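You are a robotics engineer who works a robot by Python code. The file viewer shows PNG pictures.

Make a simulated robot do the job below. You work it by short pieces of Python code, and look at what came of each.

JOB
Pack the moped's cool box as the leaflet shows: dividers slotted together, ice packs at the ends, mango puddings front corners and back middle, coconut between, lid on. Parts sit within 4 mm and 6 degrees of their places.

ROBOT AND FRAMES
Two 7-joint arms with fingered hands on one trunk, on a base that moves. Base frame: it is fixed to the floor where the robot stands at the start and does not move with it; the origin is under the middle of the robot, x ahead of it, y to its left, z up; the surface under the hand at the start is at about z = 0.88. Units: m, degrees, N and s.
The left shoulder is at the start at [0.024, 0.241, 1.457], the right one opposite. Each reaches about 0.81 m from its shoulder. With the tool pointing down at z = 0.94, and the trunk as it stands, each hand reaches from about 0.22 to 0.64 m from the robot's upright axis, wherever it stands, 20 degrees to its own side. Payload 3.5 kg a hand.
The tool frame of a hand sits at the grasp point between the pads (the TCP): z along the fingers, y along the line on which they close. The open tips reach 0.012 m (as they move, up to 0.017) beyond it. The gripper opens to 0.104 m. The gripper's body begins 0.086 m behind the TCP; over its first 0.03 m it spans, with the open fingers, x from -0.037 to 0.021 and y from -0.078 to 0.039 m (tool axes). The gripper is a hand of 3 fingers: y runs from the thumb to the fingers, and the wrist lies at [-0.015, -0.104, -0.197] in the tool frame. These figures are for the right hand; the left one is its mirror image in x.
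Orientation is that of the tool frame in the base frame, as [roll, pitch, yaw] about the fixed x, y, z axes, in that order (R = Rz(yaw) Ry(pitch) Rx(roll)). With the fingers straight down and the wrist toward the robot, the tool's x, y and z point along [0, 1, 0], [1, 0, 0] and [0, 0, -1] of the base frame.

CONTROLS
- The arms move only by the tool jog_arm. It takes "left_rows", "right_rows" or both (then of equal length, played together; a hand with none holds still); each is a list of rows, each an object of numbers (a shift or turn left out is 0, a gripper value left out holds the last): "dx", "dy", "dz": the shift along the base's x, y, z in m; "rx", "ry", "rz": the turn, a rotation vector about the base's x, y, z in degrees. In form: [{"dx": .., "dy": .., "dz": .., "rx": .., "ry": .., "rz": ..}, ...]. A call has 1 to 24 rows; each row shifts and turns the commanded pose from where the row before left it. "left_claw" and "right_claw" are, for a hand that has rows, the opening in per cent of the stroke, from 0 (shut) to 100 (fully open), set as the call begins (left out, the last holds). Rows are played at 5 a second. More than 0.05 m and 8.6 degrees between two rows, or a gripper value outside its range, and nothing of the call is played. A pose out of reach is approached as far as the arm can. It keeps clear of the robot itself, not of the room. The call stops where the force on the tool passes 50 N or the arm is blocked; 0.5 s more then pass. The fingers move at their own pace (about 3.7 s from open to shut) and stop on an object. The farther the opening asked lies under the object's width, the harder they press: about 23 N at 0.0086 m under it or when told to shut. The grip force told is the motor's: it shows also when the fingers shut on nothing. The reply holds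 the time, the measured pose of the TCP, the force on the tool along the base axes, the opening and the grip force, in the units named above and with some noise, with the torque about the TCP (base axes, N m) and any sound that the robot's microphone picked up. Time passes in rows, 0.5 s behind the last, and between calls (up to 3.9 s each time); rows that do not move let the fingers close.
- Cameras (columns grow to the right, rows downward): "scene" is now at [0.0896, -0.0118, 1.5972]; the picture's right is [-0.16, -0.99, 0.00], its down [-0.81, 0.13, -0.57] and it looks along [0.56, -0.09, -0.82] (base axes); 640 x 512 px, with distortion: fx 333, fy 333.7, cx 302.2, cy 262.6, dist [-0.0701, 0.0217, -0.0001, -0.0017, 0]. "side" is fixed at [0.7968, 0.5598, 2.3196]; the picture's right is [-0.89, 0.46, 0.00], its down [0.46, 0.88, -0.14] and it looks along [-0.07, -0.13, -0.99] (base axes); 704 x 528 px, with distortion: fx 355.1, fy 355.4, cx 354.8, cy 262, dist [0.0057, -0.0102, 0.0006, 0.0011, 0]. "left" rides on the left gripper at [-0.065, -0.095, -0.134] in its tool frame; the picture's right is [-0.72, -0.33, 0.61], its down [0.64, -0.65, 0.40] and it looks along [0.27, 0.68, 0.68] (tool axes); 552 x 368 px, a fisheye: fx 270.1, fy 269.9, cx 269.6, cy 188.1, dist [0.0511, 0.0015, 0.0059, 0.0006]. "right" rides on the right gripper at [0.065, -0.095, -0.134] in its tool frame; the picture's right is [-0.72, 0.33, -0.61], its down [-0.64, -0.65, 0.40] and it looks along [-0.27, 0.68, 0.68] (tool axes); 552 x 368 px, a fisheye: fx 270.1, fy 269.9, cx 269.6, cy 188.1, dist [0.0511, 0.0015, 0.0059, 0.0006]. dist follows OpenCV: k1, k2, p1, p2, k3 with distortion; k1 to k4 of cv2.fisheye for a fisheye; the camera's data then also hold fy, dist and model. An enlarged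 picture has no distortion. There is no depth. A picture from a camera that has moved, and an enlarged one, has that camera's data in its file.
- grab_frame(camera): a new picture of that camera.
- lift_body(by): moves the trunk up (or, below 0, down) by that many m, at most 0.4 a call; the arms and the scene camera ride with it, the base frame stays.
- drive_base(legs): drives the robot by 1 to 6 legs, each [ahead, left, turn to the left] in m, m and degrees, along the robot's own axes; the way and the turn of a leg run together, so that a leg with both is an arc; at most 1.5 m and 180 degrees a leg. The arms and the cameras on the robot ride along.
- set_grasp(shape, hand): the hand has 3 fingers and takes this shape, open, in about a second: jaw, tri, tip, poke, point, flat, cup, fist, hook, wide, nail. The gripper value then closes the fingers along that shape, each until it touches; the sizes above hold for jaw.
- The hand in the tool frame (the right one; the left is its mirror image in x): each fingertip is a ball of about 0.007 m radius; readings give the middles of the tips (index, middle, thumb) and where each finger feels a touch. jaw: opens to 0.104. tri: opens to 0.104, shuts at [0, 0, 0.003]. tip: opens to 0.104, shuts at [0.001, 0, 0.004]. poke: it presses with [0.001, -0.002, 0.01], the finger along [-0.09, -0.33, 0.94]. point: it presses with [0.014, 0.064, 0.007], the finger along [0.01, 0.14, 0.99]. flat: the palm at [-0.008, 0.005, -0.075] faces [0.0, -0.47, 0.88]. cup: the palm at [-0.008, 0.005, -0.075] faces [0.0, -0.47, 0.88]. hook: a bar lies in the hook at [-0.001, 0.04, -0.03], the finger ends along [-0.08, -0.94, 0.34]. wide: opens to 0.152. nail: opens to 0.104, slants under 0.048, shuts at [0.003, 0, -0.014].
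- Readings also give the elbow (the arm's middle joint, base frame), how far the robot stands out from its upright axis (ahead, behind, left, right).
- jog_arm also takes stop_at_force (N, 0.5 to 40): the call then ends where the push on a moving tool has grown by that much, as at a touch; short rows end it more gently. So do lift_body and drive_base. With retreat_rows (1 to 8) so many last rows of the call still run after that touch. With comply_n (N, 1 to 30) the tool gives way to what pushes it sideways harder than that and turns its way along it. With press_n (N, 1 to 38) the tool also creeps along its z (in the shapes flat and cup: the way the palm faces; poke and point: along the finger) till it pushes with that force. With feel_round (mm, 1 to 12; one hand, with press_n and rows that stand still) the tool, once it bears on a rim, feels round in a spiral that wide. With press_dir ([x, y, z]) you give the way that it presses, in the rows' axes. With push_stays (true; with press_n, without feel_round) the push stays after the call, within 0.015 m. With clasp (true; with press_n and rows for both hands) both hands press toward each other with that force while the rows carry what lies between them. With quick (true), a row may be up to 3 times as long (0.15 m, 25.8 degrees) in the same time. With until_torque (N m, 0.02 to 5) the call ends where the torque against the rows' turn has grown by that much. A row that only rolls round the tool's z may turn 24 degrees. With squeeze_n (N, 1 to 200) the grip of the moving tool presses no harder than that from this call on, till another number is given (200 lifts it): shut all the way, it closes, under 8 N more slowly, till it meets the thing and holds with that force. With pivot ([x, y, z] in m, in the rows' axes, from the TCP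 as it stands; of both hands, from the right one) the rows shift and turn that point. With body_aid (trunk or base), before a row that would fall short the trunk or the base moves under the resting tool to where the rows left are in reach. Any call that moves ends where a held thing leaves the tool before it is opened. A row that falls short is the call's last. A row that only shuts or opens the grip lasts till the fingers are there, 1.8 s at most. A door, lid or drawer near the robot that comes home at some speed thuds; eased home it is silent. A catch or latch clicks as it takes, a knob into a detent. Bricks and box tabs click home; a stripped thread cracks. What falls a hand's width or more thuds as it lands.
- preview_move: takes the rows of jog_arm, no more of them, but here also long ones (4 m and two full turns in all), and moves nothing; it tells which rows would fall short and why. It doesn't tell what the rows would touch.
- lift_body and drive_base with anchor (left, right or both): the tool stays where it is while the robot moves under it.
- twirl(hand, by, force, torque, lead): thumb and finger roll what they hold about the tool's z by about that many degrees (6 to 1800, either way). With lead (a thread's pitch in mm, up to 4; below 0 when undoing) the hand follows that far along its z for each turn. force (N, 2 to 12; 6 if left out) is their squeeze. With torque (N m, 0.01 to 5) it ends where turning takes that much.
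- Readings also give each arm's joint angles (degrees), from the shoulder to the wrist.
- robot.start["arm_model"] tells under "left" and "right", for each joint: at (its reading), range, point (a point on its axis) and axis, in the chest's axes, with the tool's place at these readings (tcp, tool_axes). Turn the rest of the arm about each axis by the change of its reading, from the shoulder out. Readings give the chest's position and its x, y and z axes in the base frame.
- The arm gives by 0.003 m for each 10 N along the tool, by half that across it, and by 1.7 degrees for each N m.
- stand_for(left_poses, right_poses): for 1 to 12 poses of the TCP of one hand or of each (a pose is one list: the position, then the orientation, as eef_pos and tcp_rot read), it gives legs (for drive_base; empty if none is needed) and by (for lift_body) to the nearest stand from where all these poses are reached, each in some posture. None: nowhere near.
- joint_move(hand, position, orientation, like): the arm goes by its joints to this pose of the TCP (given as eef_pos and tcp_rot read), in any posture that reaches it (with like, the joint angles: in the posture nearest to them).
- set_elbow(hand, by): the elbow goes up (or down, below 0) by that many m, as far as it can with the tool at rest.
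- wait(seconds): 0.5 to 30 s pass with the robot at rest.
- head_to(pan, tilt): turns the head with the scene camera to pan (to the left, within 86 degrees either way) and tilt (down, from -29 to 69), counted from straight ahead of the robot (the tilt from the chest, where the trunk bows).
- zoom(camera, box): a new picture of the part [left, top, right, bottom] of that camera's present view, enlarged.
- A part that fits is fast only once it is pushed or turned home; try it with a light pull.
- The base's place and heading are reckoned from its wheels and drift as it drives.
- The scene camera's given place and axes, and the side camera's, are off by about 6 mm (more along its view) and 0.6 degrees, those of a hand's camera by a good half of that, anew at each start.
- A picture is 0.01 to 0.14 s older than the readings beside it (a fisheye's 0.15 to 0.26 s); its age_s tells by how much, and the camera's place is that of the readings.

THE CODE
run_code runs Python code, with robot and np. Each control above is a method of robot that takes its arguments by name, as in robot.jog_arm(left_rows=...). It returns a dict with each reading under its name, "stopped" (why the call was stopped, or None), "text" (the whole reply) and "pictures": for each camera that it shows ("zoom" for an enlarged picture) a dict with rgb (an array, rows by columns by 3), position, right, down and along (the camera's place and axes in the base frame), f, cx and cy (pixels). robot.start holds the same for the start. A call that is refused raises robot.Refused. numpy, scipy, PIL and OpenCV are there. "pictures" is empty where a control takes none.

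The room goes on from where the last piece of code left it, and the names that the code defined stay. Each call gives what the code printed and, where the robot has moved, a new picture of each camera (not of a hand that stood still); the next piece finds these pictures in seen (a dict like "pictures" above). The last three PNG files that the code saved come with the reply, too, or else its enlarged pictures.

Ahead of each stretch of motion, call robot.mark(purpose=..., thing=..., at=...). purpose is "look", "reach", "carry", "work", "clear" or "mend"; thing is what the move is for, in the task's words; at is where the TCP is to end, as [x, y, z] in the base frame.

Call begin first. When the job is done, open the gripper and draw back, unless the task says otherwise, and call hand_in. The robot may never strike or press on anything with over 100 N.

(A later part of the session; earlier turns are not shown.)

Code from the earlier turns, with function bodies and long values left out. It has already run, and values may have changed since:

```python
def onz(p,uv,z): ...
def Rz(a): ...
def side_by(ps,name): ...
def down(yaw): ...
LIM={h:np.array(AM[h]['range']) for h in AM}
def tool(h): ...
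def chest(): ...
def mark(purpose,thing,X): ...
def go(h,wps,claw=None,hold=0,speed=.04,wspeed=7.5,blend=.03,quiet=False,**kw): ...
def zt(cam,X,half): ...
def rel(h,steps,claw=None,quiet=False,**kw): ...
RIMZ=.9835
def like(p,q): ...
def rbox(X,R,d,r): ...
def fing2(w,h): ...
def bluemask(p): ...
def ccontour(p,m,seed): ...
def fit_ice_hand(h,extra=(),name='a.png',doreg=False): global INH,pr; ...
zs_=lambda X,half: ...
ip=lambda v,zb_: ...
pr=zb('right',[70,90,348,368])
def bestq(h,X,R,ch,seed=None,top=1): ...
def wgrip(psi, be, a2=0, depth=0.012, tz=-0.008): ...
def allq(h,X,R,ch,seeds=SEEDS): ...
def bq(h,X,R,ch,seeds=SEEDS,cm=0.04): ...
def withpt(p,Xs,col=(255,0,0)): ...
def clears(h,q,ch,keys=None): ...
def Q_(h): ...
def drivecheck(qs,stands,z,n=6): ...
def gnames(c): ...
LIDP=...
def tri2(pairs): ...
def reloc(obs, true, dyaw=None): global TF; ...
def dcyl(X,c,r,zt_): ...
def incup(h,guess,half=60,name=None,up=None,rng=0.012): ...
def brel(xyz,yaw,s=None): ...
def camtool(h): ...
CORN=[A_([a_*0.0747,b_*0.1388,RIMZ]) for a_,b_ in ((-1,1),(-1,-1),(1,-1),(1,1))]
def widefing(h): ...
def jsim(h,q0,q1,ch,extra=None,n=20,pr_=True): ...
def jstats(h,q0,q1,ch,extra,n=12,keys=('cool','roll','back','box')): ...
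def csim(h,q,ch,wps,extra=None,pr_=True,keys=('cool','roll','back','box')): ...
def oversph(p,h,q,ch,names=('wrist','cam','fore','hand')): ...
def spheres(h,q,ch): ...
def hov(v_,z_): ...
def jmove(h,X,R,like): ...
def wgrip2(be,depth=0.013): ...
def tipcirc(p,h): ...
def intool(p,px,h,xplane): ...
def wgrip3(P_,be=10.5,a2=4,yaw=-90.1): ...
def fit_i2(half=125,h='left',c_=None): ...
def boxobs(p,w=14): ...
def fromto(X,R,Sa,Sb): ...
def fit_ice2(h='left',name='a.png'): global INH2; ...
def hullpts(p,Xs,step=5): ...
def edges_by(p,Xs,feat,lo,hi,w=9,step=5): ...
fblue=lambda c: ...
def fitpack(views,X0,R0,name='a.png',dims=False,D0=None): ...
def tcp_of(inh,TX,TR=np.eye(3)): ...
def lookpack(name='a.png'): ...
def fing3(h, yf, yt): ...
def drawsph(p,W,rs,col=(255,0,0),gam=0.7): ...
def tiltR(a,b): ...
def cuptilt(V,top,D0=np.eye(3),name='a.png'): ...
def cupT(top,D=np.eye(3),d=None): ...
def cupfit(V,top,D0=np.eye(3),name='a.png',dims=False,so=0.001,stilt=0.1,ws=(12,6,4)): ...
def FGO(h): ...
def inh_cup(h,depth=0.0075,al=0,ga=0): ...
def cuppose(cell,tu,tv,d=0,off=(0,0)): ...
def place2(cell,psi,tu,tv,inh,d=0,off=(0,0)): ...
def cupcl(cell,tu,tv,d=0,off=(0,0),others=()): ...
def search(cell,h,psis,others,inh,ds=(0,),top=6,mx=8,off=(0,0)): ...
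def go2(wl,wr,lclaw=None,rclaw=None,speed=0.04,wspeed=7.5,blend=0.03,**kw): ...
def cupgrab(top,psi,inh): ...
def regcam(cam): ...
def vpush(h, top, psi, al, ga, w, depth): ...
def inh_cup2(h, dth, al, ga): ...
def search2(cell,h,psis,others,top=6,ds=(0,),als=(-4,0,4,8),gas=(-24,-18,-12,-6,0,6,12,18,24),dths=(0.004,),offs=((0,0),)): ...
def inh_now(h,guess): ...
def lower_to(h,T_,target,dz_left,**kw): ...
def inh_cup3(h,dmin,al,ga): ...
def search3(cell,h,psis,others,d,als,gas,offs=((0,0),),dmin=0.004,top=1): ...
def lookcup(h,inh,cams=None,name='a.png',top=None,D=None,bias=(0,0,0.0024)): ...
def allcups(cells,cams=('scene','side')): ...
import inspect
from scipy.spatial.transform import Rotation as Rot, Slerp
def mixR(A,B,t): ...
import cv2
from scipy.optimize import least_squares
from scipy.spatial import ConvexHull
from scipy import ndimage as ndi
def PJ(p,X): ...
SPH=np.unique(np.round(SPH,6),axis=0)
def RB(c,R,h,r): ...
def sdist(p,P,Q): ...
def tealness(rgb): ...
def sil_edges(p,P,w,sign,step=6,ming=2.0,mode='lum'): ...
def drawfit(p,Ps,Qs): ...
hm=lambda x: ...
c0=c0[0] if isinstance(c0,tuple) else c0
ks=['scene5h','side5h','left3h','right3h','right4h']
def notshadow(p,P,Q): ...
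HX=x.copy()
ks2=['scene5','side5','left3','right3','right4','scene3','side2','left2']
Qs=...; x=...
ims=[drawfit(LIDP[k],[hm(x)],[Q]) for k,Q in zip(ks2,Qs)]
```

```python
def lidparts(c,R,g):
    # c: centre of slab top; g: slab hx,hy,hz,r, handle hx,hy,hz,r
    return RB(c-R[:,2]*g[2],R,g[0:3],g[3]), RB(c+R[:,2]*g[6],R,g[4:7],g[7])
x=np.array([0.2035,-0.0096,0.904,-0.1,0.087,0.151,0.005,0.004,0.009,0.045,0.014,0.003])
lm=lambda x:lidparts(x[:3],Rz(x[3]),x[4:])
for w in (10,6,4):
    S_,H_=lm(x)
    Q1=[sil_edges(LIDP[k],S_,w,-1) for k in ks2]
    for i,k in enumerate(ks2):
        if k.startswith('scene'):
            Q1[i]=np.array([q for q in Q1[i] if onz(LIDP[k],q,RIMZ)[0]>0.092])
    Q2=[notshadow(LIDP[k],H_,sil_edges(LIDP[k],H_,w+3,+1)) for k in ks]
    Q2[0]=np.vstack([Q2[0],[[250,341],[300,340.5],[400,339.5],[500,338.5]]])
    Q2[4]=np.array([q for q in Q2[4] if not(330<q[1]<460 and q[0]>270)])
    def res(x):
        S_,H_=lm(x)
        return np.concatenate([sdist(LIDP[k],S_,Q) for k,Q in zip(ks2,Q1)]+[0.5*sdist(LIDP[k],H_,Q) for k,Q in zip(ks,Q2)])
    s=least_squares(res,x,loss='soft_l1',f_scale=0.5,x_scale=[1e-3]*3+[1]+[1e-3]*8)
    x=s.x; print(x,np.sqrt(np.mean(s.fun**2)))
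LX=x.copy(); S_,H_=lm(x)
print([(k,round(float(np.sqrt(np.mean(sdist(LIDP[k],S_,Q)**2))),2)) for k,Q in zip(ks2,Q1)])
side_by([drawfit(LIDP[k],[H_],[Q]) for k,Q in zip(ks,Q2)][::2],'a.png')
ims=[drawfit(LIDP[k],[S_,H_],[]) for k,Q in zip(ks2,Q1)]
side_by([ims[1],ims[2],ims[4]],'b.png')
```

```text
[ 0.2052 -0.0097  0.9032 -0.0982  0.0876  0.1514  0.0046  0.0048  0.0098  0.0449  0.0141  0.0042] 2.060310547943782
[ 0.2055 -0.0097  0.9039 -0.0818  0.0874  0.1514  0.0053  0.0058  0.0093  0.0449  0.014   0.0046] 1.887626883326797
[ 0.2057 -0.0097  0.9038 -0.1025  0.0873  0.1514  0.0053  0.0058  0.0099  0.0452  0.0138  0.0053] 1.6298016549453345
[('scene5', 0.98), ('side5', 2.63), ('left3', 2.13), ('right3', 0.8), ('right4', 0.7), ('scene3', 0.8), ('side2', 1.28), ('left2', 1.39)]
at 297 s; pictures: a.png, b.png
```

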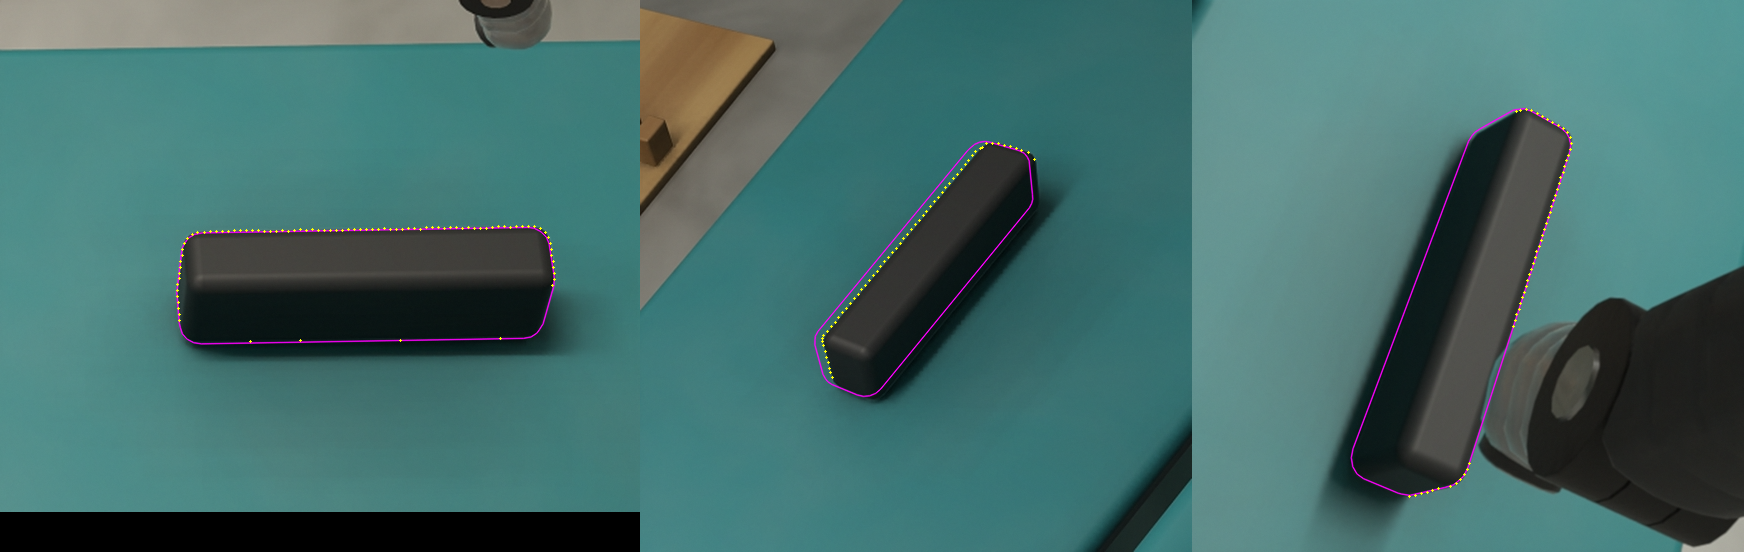

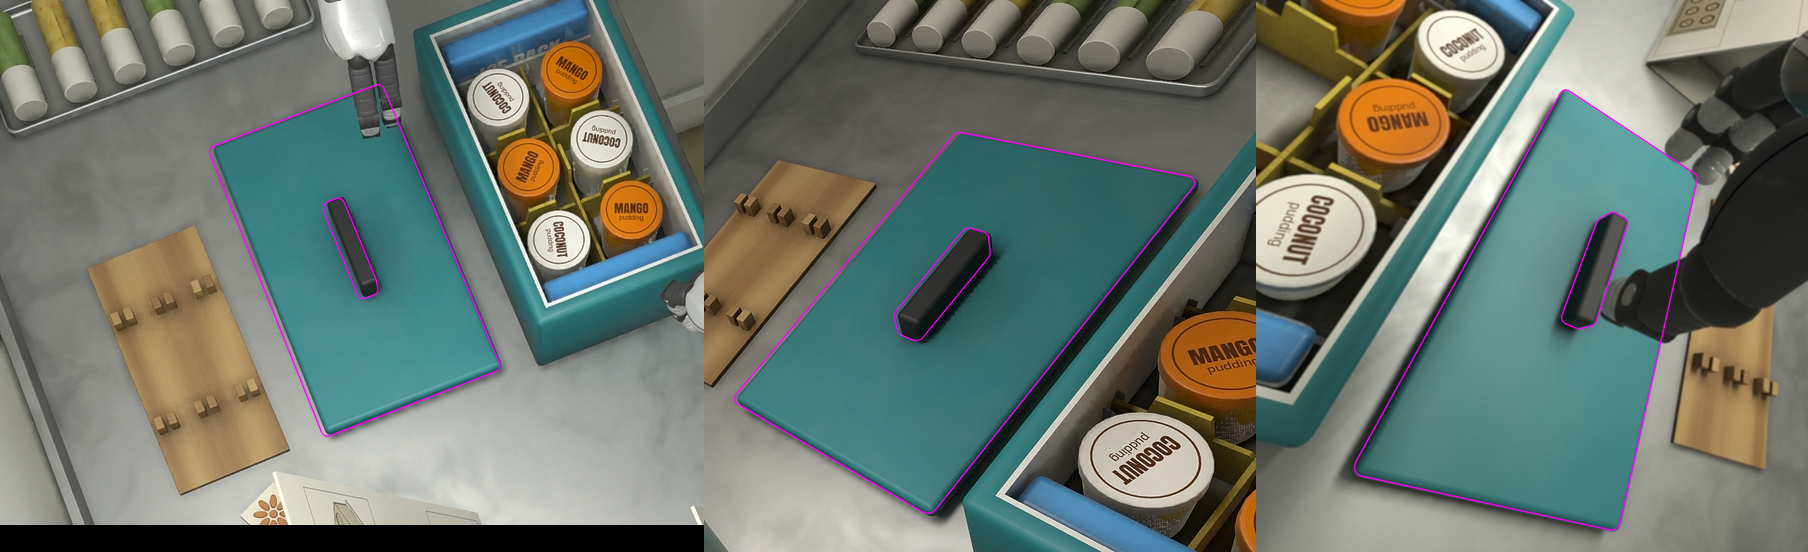

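```python
GLID=np.array([0.205,-0.0087,0.9225])
RD=down(0)
wr=[(np.array([0.20,-0.012,1.0]),down(5)),(GLID+[0,0,0.035],RD),(GLID,RD),(GLID+[0,0,0.13],RD),(np.array([0,0.001,1.05]),RD),(np.array([0,0.001,1.015]),RD)]
print(csim('right',Q_('right'),chest(),wr,None,True,('cool','roll','back','box','rwall')))
print(LIM)
```

```text
[ 0.155 -0.046  1.09 ] [ 30  37 -30  89  70 -71 -43] e 0.000 {} (9,)
[ 0.161 -0.042  1.079] [ 28  36 -30  91  64 -67 -35] e 0.000 {} (9,)
[ 0.166 -0.038  1.069] [ 26  35 -30  92  57 -64 -26] e 0.000 {} (9,)
[ 0.171 -0.034  1.058] [ 24  33 -29  92  50 -62 -17] e 0.000 {} (9,)
[ 0.176 -0.03   1.047] [ 23  31 -29  92  42 -61  -8] e 0.000 {} (9,)
[ 0.182 -0.026  1.037] [ 21  27 -28  92  33 -61   1] e 0.000 {} (9,)
[ 0.187 -0.022  1.026] [ 20  24 -27  90  24 -61   9] e 0.000 {} (9,)
[ 0.192 -0.018  1.016] [ 20  20 -27  88  16 -61  17] e 0.000 {} (9,)
[ 0.197 -0.014  1.005] [ 19  16 -26  85   7 -62  25] e 0.000 {} (9,)
[ 0.2   -0.012  1.   ] [ 20  14 -25  84   3 -62  29] e 0.000 {} (9,)
[ 0.203 -0.01   0.972] [ 20  11 -25  77  -1 -58  33] e 0.000 {'box': (0.071, 'hand')} (9,)
[ 0.205 -0.009  0.958] [ 20  10 -25  73  -4 -55  35] e 0.000 {'box': (0.064, 'hand')} (9,)
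[ 0.205 -0.009  0.922] [ 21   8 -25  63  -6 -48  37] e 0.000 {'box': (0.053, 'hand')} (9,)
[ 0.205 -0.009  0.96 ] [ 20  10 -25  73  -4 -56  35] e 0.000 {'box': (0.066, 'hand')} (9,)
[ 0.205 -0.009  0.997] [ 20  11 -24  81  -2 -63  34] e 0.000 {} (9,)
[ 0.205 -0.009  1.034] [ 21  12 -24  88   0 -70  32] e 0.000 {} (9,)
[ 0.205 -0.009  1.052] [ 22  12 -23  91   0 -74  32] e 0.000 {} (9,)
[ 0.168 -0.007  1.052] [ 16  13 -24 100  -2 -77  34] e 0.000 {} (9,)
[ 0.13  -0.005  1.052] [ 10  14 -25 108  -4 -80  35] e 0.000 {} (9,)
[ 0.093 -0.003  1.051] [  4  15 -26 115  -7 -81  37] e 0.000 {} (9,)
[ 0.056 -0.002  1.051] [ -2  16 -28 121 -10 -83  39] e 0.000 {} (9,)
[0.019 0.    1.05 ] [ -7  16 -30 127 -14 -83  41] e 0.000 {} (9,)
[0.    0.001 1.05 ] [-10  17 -31 129 -17 -83  42] e 0.000 {} (9,)
[0.    0.001 1.015] [-12  17 -32 123 -18 -76  45] e 0.000 {} (9,)
(array([-11.9056,  17.0574, -31.6636, 122.853 , -18.0159, -76.191 ,  44.5865]), 0.053)
{'left': array([[ -66.,  170.],
       [ -23.,  147.],
       [-147.,  147.],
       [   2.,  144.],
       [-164.,  164.],
       [-115.,  115.],
       [-172.,  172.]]), 'right': array([[ -66.,  170.],
       [ -23.,  147.],
       [-147.,  147.],
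       [   2.,  144.],
       [-164.,  164.],
       [-115.,  115.],
       [-172.,  172.]])}
at 297 s; pictures: none, as the robot has not moved
```

```python
mark('reach','lid',GLID)
go('right',[(GLID+[0,0,0.035],RD)],claw=38)
def lidlook(c,R,g,cams,register=False,name='a.png',half={'right':150,'left':150,'scene':85,'side':58}):
    V=[]
    for cam in cams:
        p=zt(cam,c,half[cam])
        V.append(p)
    side_by([drawfit(p,list(lidparts(c,R,g)),[]) for p in V],name)
    return V
LG=np.array([0.087,0.151,0.006,0.004,0.009,0.045,0.015,0.003])
V=lidlook(np.array([0.205,-0.0097,0.902]),np.eye(3),LG,('right','scene'),half={'right':90,'scene':60})
```

```text
right tcp [ 0.2043 -0.01    0.9575] rot [ 0.3  0.2 -0.1] F [0.4 0.3 0.7] T [ 0.04 -0.02 -0.02] w 0.0389 0.0 q [ 21.  10. -26.  73.  -2. -56.  36.] (0.066, 'hand', 'box') t 299.6
   stopped: None {"right joints allow a turn about the tool's z of": [70.0, -80.0]}
at 300 s; pictures: scene, right, side, a.png
```

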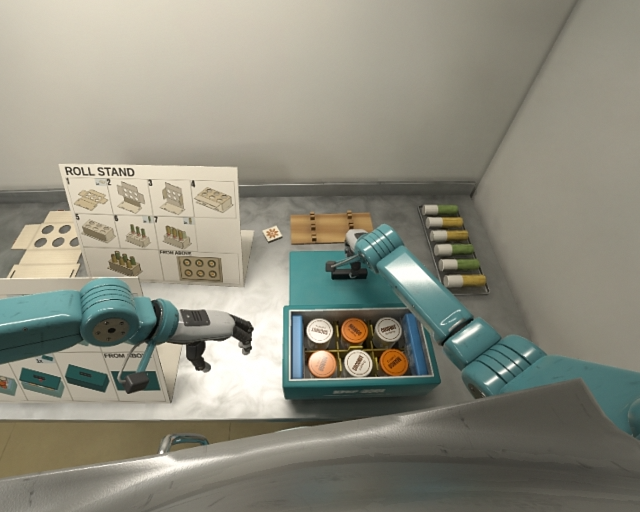

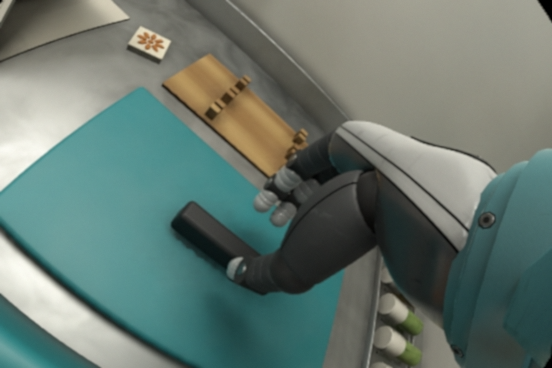

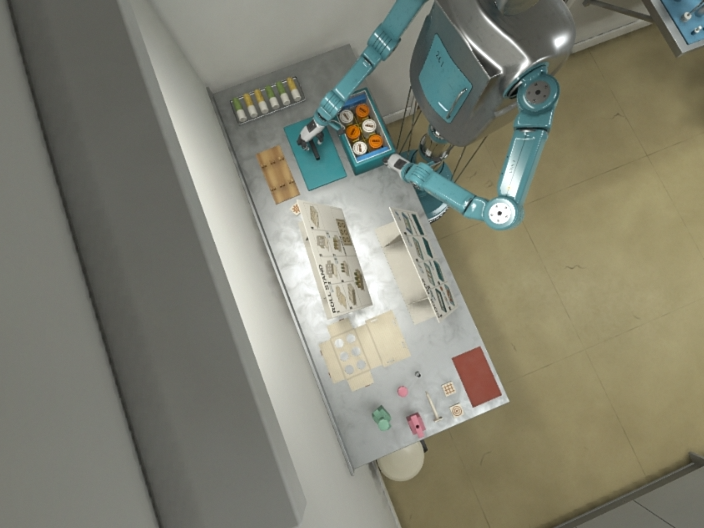

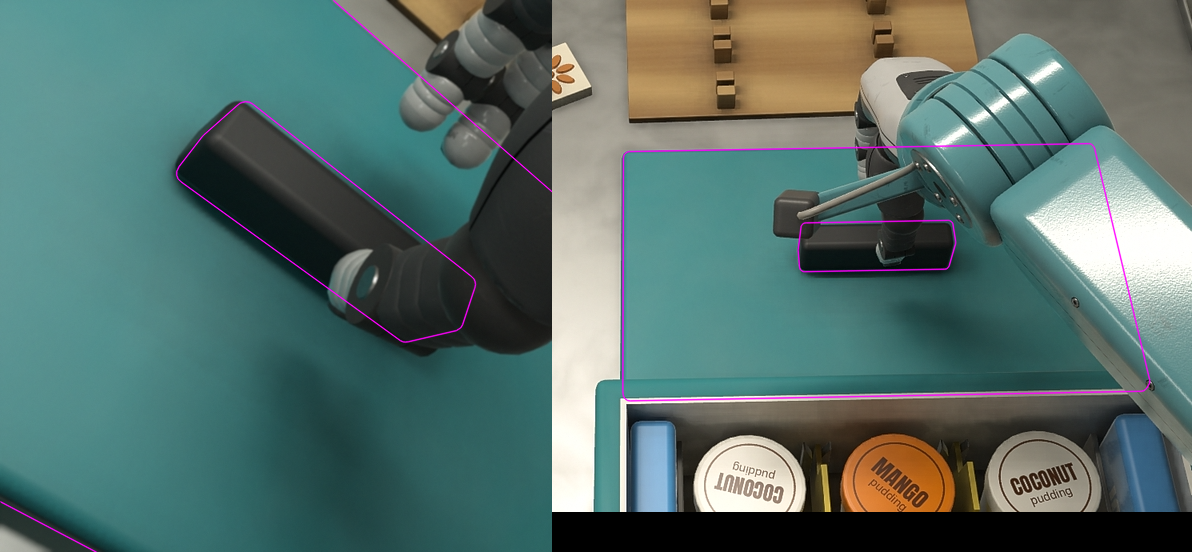

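```python
GLID=np.array([0.2045,-0.0080,0.9225])
mark('reach','lid',GLID)
go('right',[(GLID,RD)],speed=0.014)
r=rel('right',[[0,0,0]]*7,claw=0,squeeze_n=25)
print(r['right_fingertips'])
V=lidlook(np.array([0.205,-0.0097,0.902]),np.eye(3),LG,('right','scene','side'),half={'right':90,'scene':60,'side':45})
```

```text
right tcp [ 0.2051 -0.0081  0.9217] rot [-0.2  0.  -0. ] F [-1.4 -0.5  0.1] T [-0.02 -0.01  0.  ] w 0.0389 0.0 q [ 23.  10. -31.  63.  -4. -48.  41.] (0.054, 'hand', 'box') t 300.8
   stopped: None {"right joints allow a turn about the tool's z of": [60.0, -70.0]}
right tcp [ 0.2062 -0.0098  0.9223] rot [-0.3  0.2 -0.1] F [-0.2 -0.2  0.2] T [ 0.02 -0.03 -0.03] w 0.0125 23.2 q [ 23.  10. -31.  63.  -4. -48.  41.] (0.054, 'hand', 'box') t 303.3
   stopped: None {'left_mean force': [-0.12, 0.15, -0.01], 'right_mean force': [-0.06, -0.46, 0.16], 'right_touch': [[0.0068, 0.0088, 0.0042], [-0.0105, 0.009, 0.0028], [0.001, -0.0089, 0.0036]], "right joints allow a turn about the tool's z of": [60.0, -70.0]}
[[0.007, 0.0128, 0.004], [-0.0118, 0.0135, 0.0047], [0.0016, -0.0134, 0.0034]]
at 303 s; pictures: scene, right, side, a.png
```

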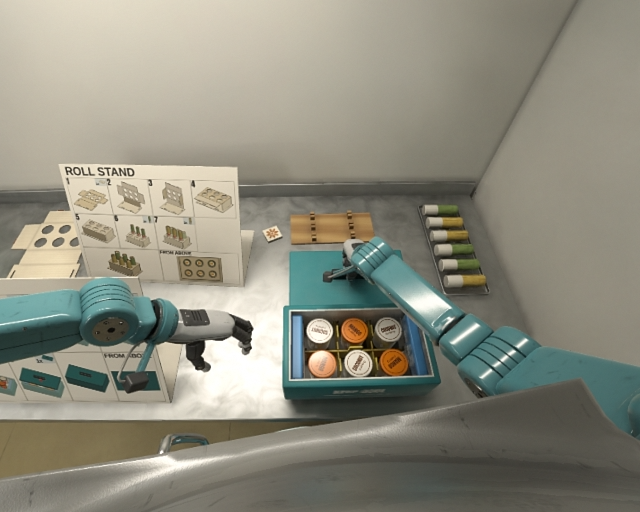

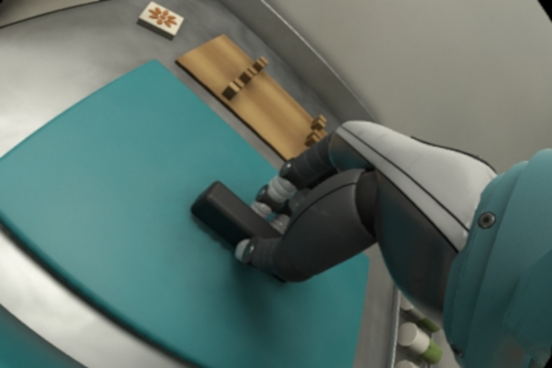

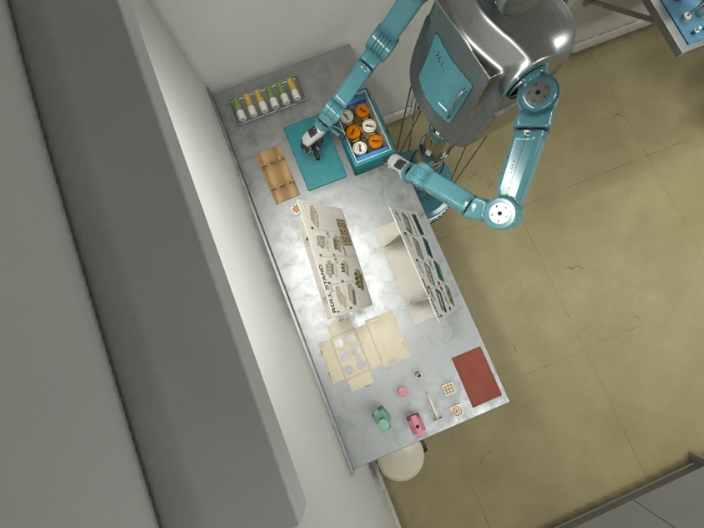

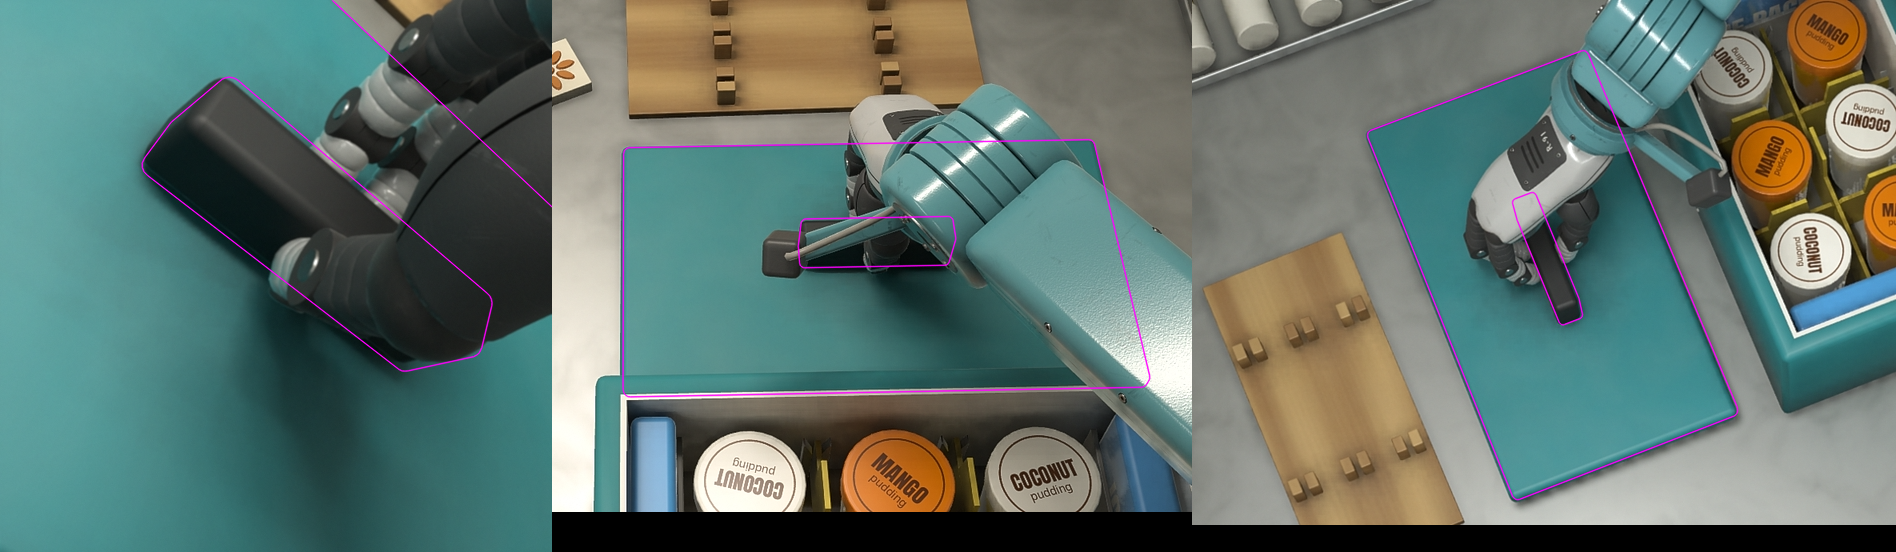

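```python
X,R=tool('right')
LIDIN=(R.T@(np.array([0.2055,-0.0097,0.902])-X),R.T@Rz(-0.1))
REFQ={cam:regcam(cam) for cam in ['left','scene','side']}
REFP={cam:like(zt(cam,[0,0,0.97],h),REFQ[cam]) for cam,h in [('left',115),('scene',100),('side',65)]}
mark('carry','lid',[0,0,1.015])
go('right',[(X+[0,0,0.02],RD,0.01),(np.array([0.203,-0.008,1.065]),RD,0.028)])
def lid_now():
    X,R=tool('right'); return X+R@LIDIN[0], R@LIDIN[1]
c,D=lid_now()
V=lidlook(c,D,LG,('right','left','side'),half={'right':170,'left':80,'side':55})
```

```text
reg left 111 shift mm [-0.3  1.4  1. ] rot [-0.05 -0.01 -0.07] rms px 0.03
reg scene 143 shift mm [-3.8 -1.3 -2.2] rot [ 0.03 -0.41  0.01] rms px 0.04
reg side 122 shift mm [ -3.2 -11.1 -16.8] rot [ 0.05  0.04 -0.06] rms px 0.17
right tcp [ 0.2029 -0.0064  1.0639] rot [ 0.2 -0.4 -0. ] F [-0.4 -0.3 -3.4] T [ 0.03 -0.01 -0.04] w 0.0124 22.8 q [ 24.  16. -28.  94.   3. -76.  36.] (0.145, 'hand', 'box') t 305.4
   stopped: None {'right_touch': [[0.0076, 0.0092, 0.0036], [-0.0114, 0.0091, 0.0042], [0.0007, -0.0093, 0.0027]], "right joints allow a turn about the tool's z of": [100.0, -120.0]}
at 305 s; pictures: scene, right, side, a.png
```

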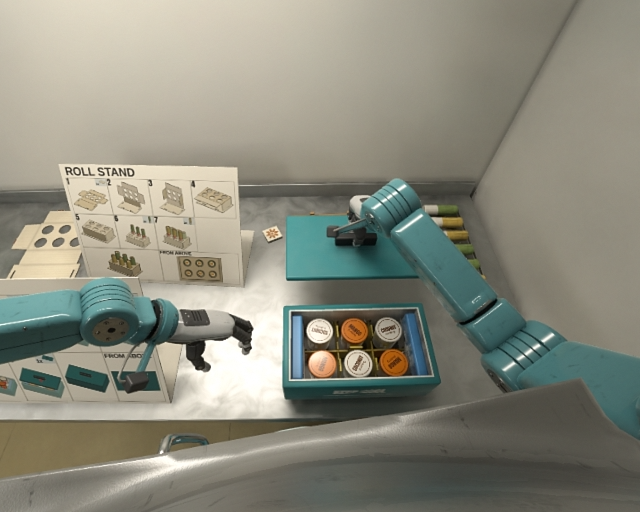

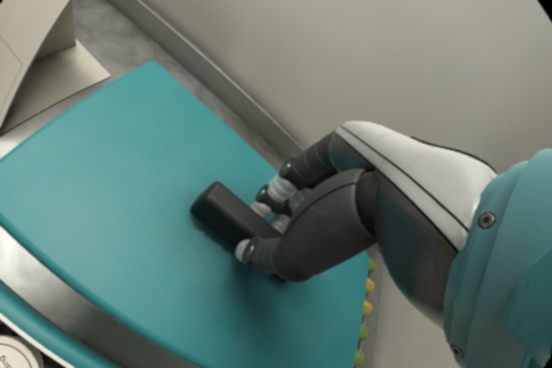

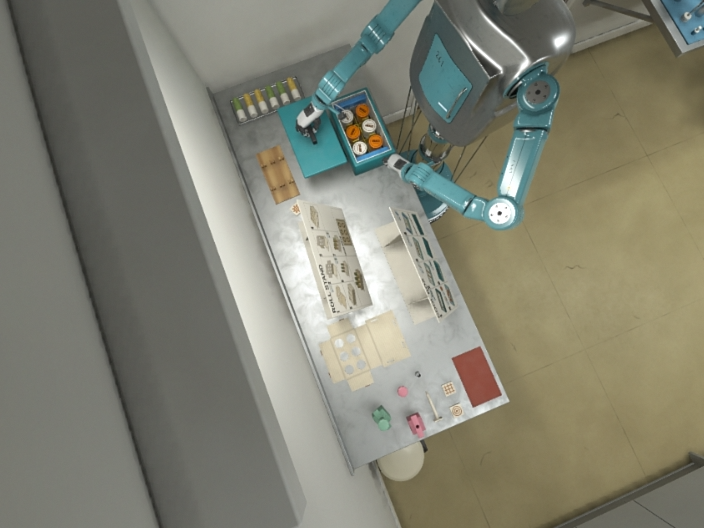

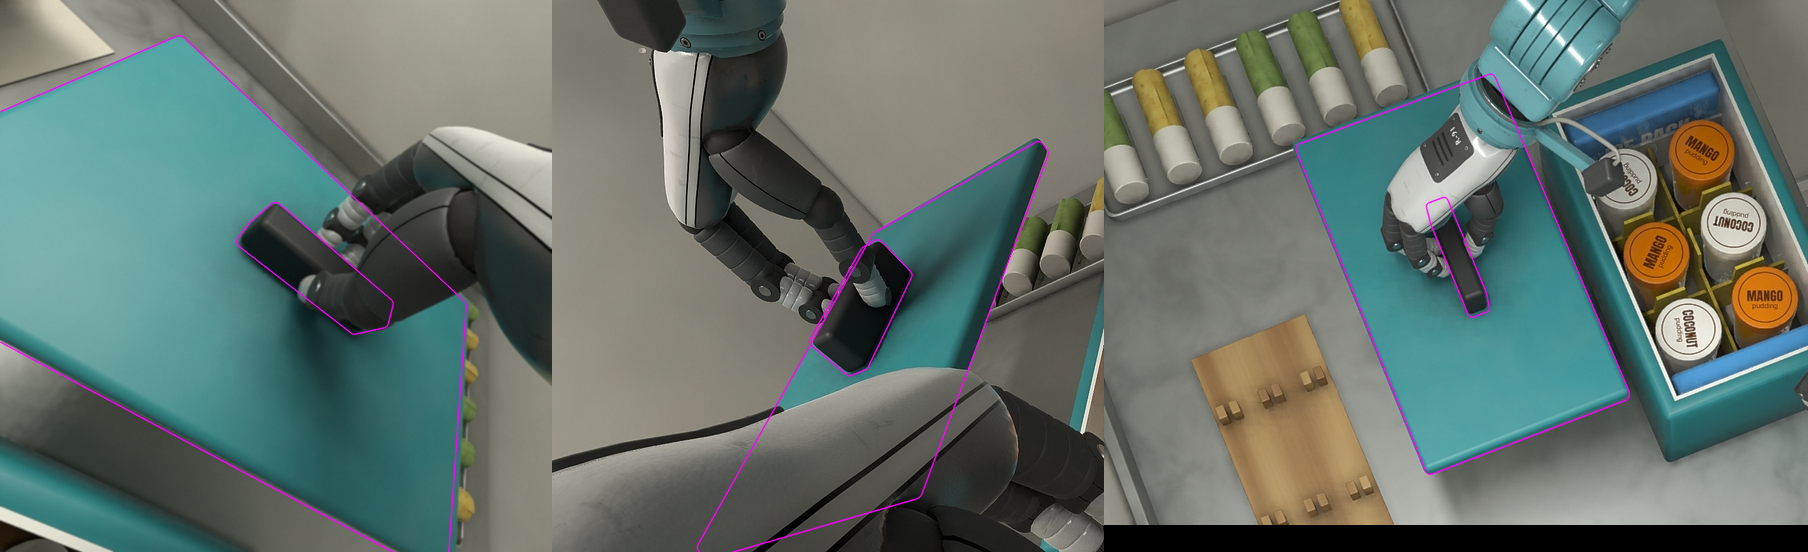

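```python
RL_=np.eye(3)@LIDIN[1].T
XS=np.array([0,0,0.9955])-RL_@LIDIN[0]; print(XS)
mark('carry','lid',XS)
go('right',[(XS+[0.03,0,0.045],RL_,0.03),(XS+[0,0,0.027],RL_,0.015)],blend=0.02)
c,D=lid_now(); print(c,D)
V=[like(zt(cam,[0,0,0.97],h),REFQ[cam]) for cam,h in [('left',115),('scene',100),('side',65)]]
side_by([drawfit(p,list(lidparts(c,D,LG)),[]) for p in V],'a.png')
BXO=RB(np.array([0,0,(0.879+RIMZ)/2]),np.eye(3),[0.087,0.151,(RIMZ-0.879)/2],0.005)
side_by([drawfit(REFP[k],[BXO],[]) for k in REFP],'b.png')
```

```text
[ 0.0007 -0.0001  1.0158]
right tcp [ 0.0007 -0.0007  1.0437] rot [-0.3  0.2 -0.2] F [-0.4 -0.3 -2.6] T [-0.01  0.03  0.01] w 0.0121 22.7 q [ -7.  22. -36. 128. -15. -84.  48.] (0.109, 'hand', 'box') t 307.8
   stopped: None {'right_touch': [[0.0088, 0.0082, 0.004], [-0.0107, 0.0086, 0.0044], [0.0016, -0.0082, 0.0028]], "right joints allow a turn about the tool's z of": [40.0, -290.0]}
[-0.     -0.0006  1.0234] [[ 1.      0.0035 -0.    ]
 [-0.0035  1.      0.    ]
 [ 0.     -0.      1.    ]]
at 308 s; pictures: scene, right, side, a.png, b.png
```

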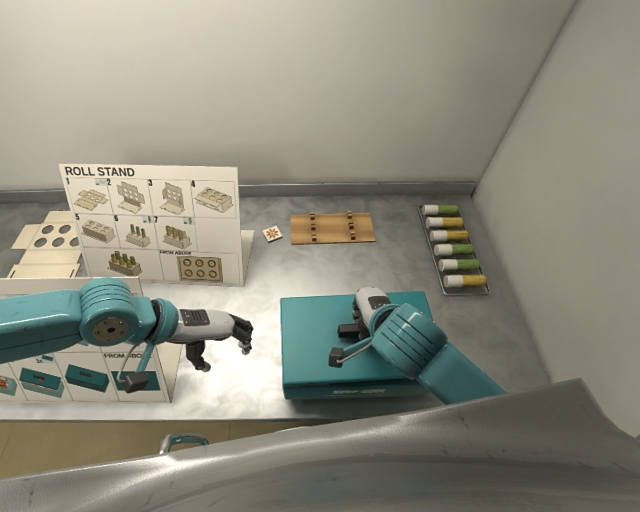

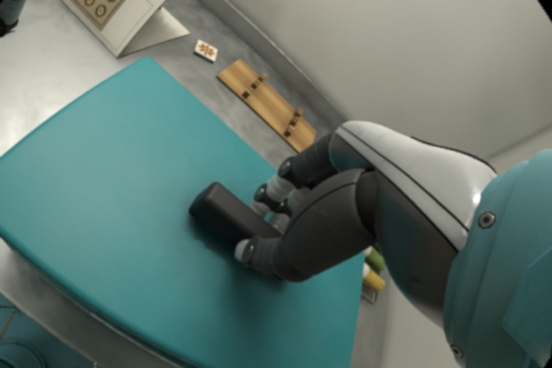

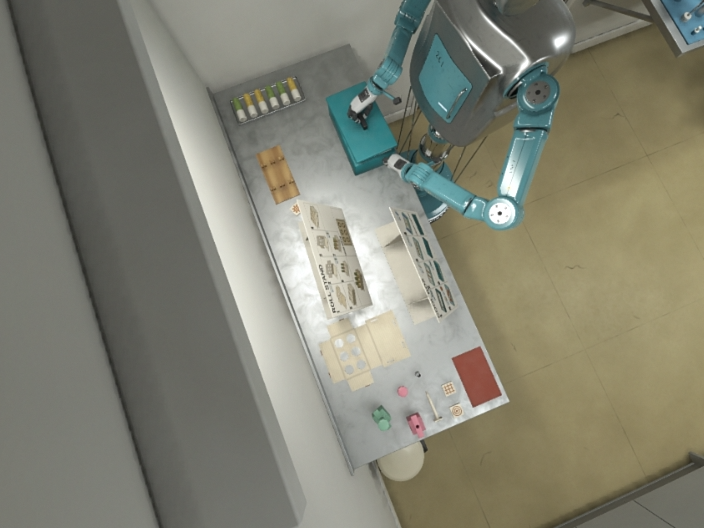

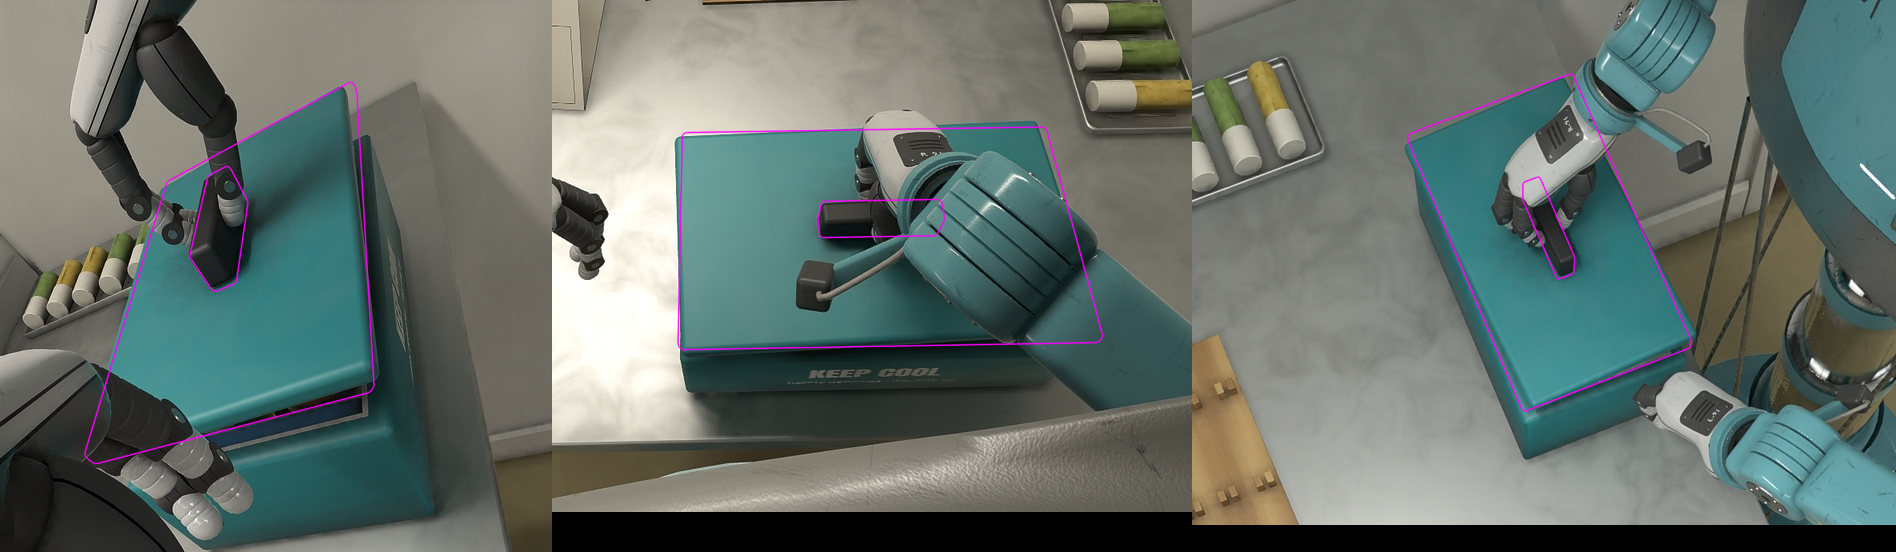

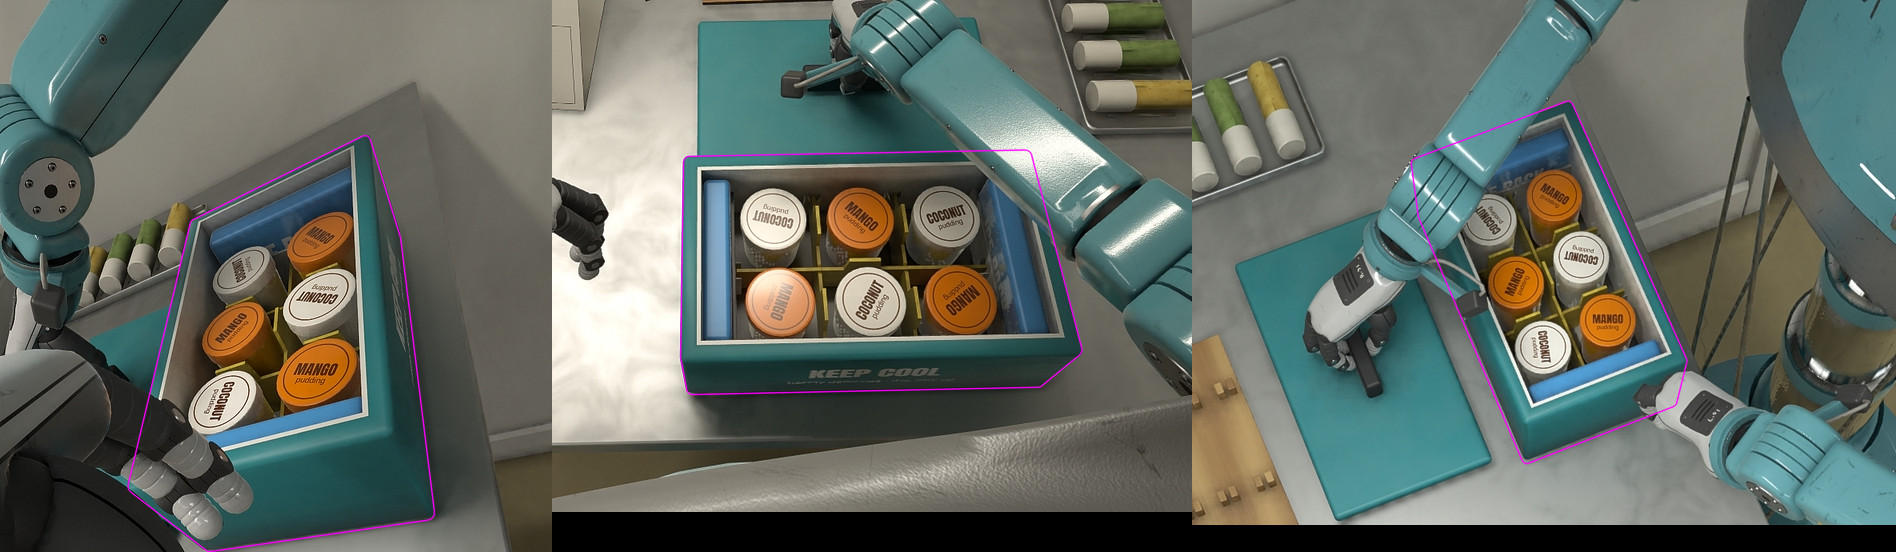

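```python
def lidviews():
    V=[like(zt(cam,[0,0,0.99],h),REFQ[cam]) for cam,h in [('left',115),('scene',85),('side',52)]]
    V.append(zt('right',lid_now()[0],175))
    return V
def lidfit(V,c,D,ws=(14,8,4),extra=None,name='a.png',wt=(1,1,1,0.3),g=None):
    g=LG if g is None else g
    x=np.zeros(6)
    pose=lambda x:(c+x[:3],Rot.from_rotvec(x[3:]).as_matrix()@D)
    for w in ws:
        S_,H_=lidparts(*pose(x),g)
        Qs=[]
        for p in V:
            Q=sil_edges(p,S_,w,-1,step=4,ming=1.5)
            if len(Q): Q=Q[sdist(p,BXO,Q)>2.0]
            Qs.append(Q)
        if extra:
            for i,E in extra.items(): Qs[i]=np.vstack([Qs[i],E])
        def res(x):
            S_,H_=lidparts(*pose(x),g)
            return np.concatenate([k*sdist(p,S_,Q) for p,Q,k in zip(V,Qs,wt) if len(Q)])
        s=least_squares(res,x,loss='cauchy',f_scale=1.0,x_scale=[1e-3]*3+[0.01]*3); x=s.x
    c2,D2=pose(x); S_,H_=lidparts(c2,D2,g)
    print('lid',c2,'rpy',Rot.from_matrix(D2).as_euler('xyz',degrees=True),[ (len(Q),round(float(np.median(np.abs(sdist(p,S_,Q)))),2)) for p,Q in zip(V,Qs) if len(Q)])
    ims=[drawfit(p,[S_,H_],[Q]) for p,Q in zip(V,Qs)]
    side_by(ims[:3],name); side_by(ims[3:],'b.png')
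    return c2,D2
V=lidviews(); c,D=lid_now()
cL,DL=lidfit(V,c,D,ws=(16,10,6,4))
```

```text
lid [0.0004 0.0012 1.0245] rpy [ 1.2932 -0.6773  2.5295] [(95, 1.54), (160, 0.28), (129, 0.58), (172, 1.2)]
at 308 s; pictures: a.png, b.png
```

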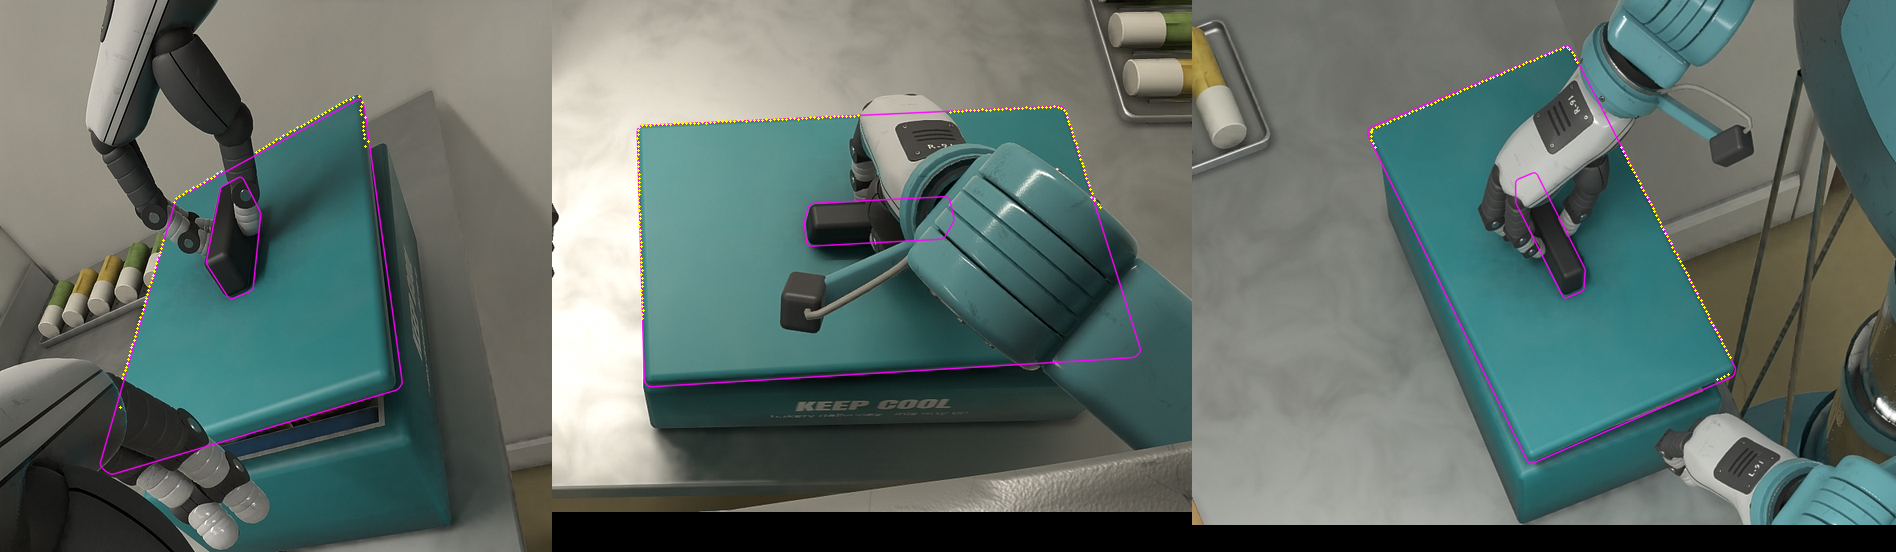

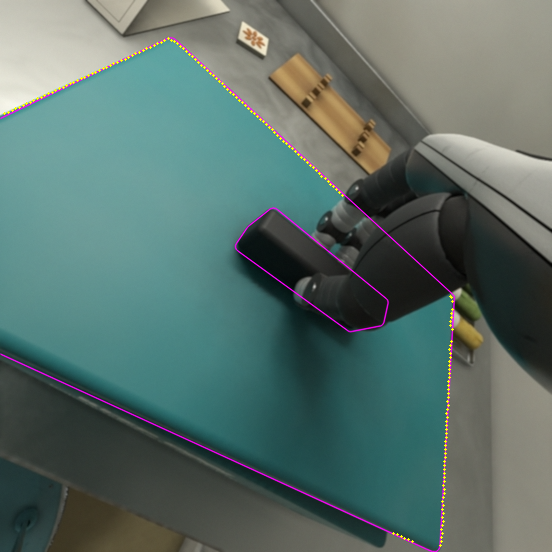

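```python
bm=lambda x:RB(np.array([0,0,(x[3]+x[4])/2]),np.eye(3),[x[0],x[1],(x[4]-x[3])/2],x[2])
x=np.array([0.087,0.151,0.005,0.879,RIMZ])
for w in (6,4):
    Qs=[sil_edges(REFP[k],bm(x),w,-1,step=4,ming=1.5) for k in REFP]
    s=least_squares(lambda x:np.concatenate([sdist(REFP[k],bm(x),Q) for k,Q in zip(REFP,Qs)]+[[(x[4]-RIMZ+0.0003)/0.0002]]),x,loss='cauchy',x_scale=1e-3); x=s.x; print(x,np.median(np.abs(s.fun)))
BXP=x.copy()
pa=like(zt('left',[-0.06,0.14,0.995],45),REFQ['left'])
pb=like(zt('left',[-0.085,-0.08,0.995],40),REFQ['left'])
pc=like(zt('side',[0,0.13,0.995],24),REFQ['side'])
def bright(p,k=1.6): 
    q=dict(p); q['rgb']=np.clip(p['rgb']*k,0,255).astype(np.uint8); return q
side_by([bright(p) for p in (pa,pb,pc)],'a.png')
side_by([drawfit(bright(p),[lidparts(cL,DL,LG)[0],bm(x),np.array(CORN)],[]) for p in (pa,pb,pc)],'b.png')
```

```text
[0.0866 0.1512 0.004  0.8842 0.9833] 0.29390802181814024
[0.0865 0.1512 0.004  0.8844 0.9833] 0.3537470798207778
at 308 s; pictures: a.png, b.png
```

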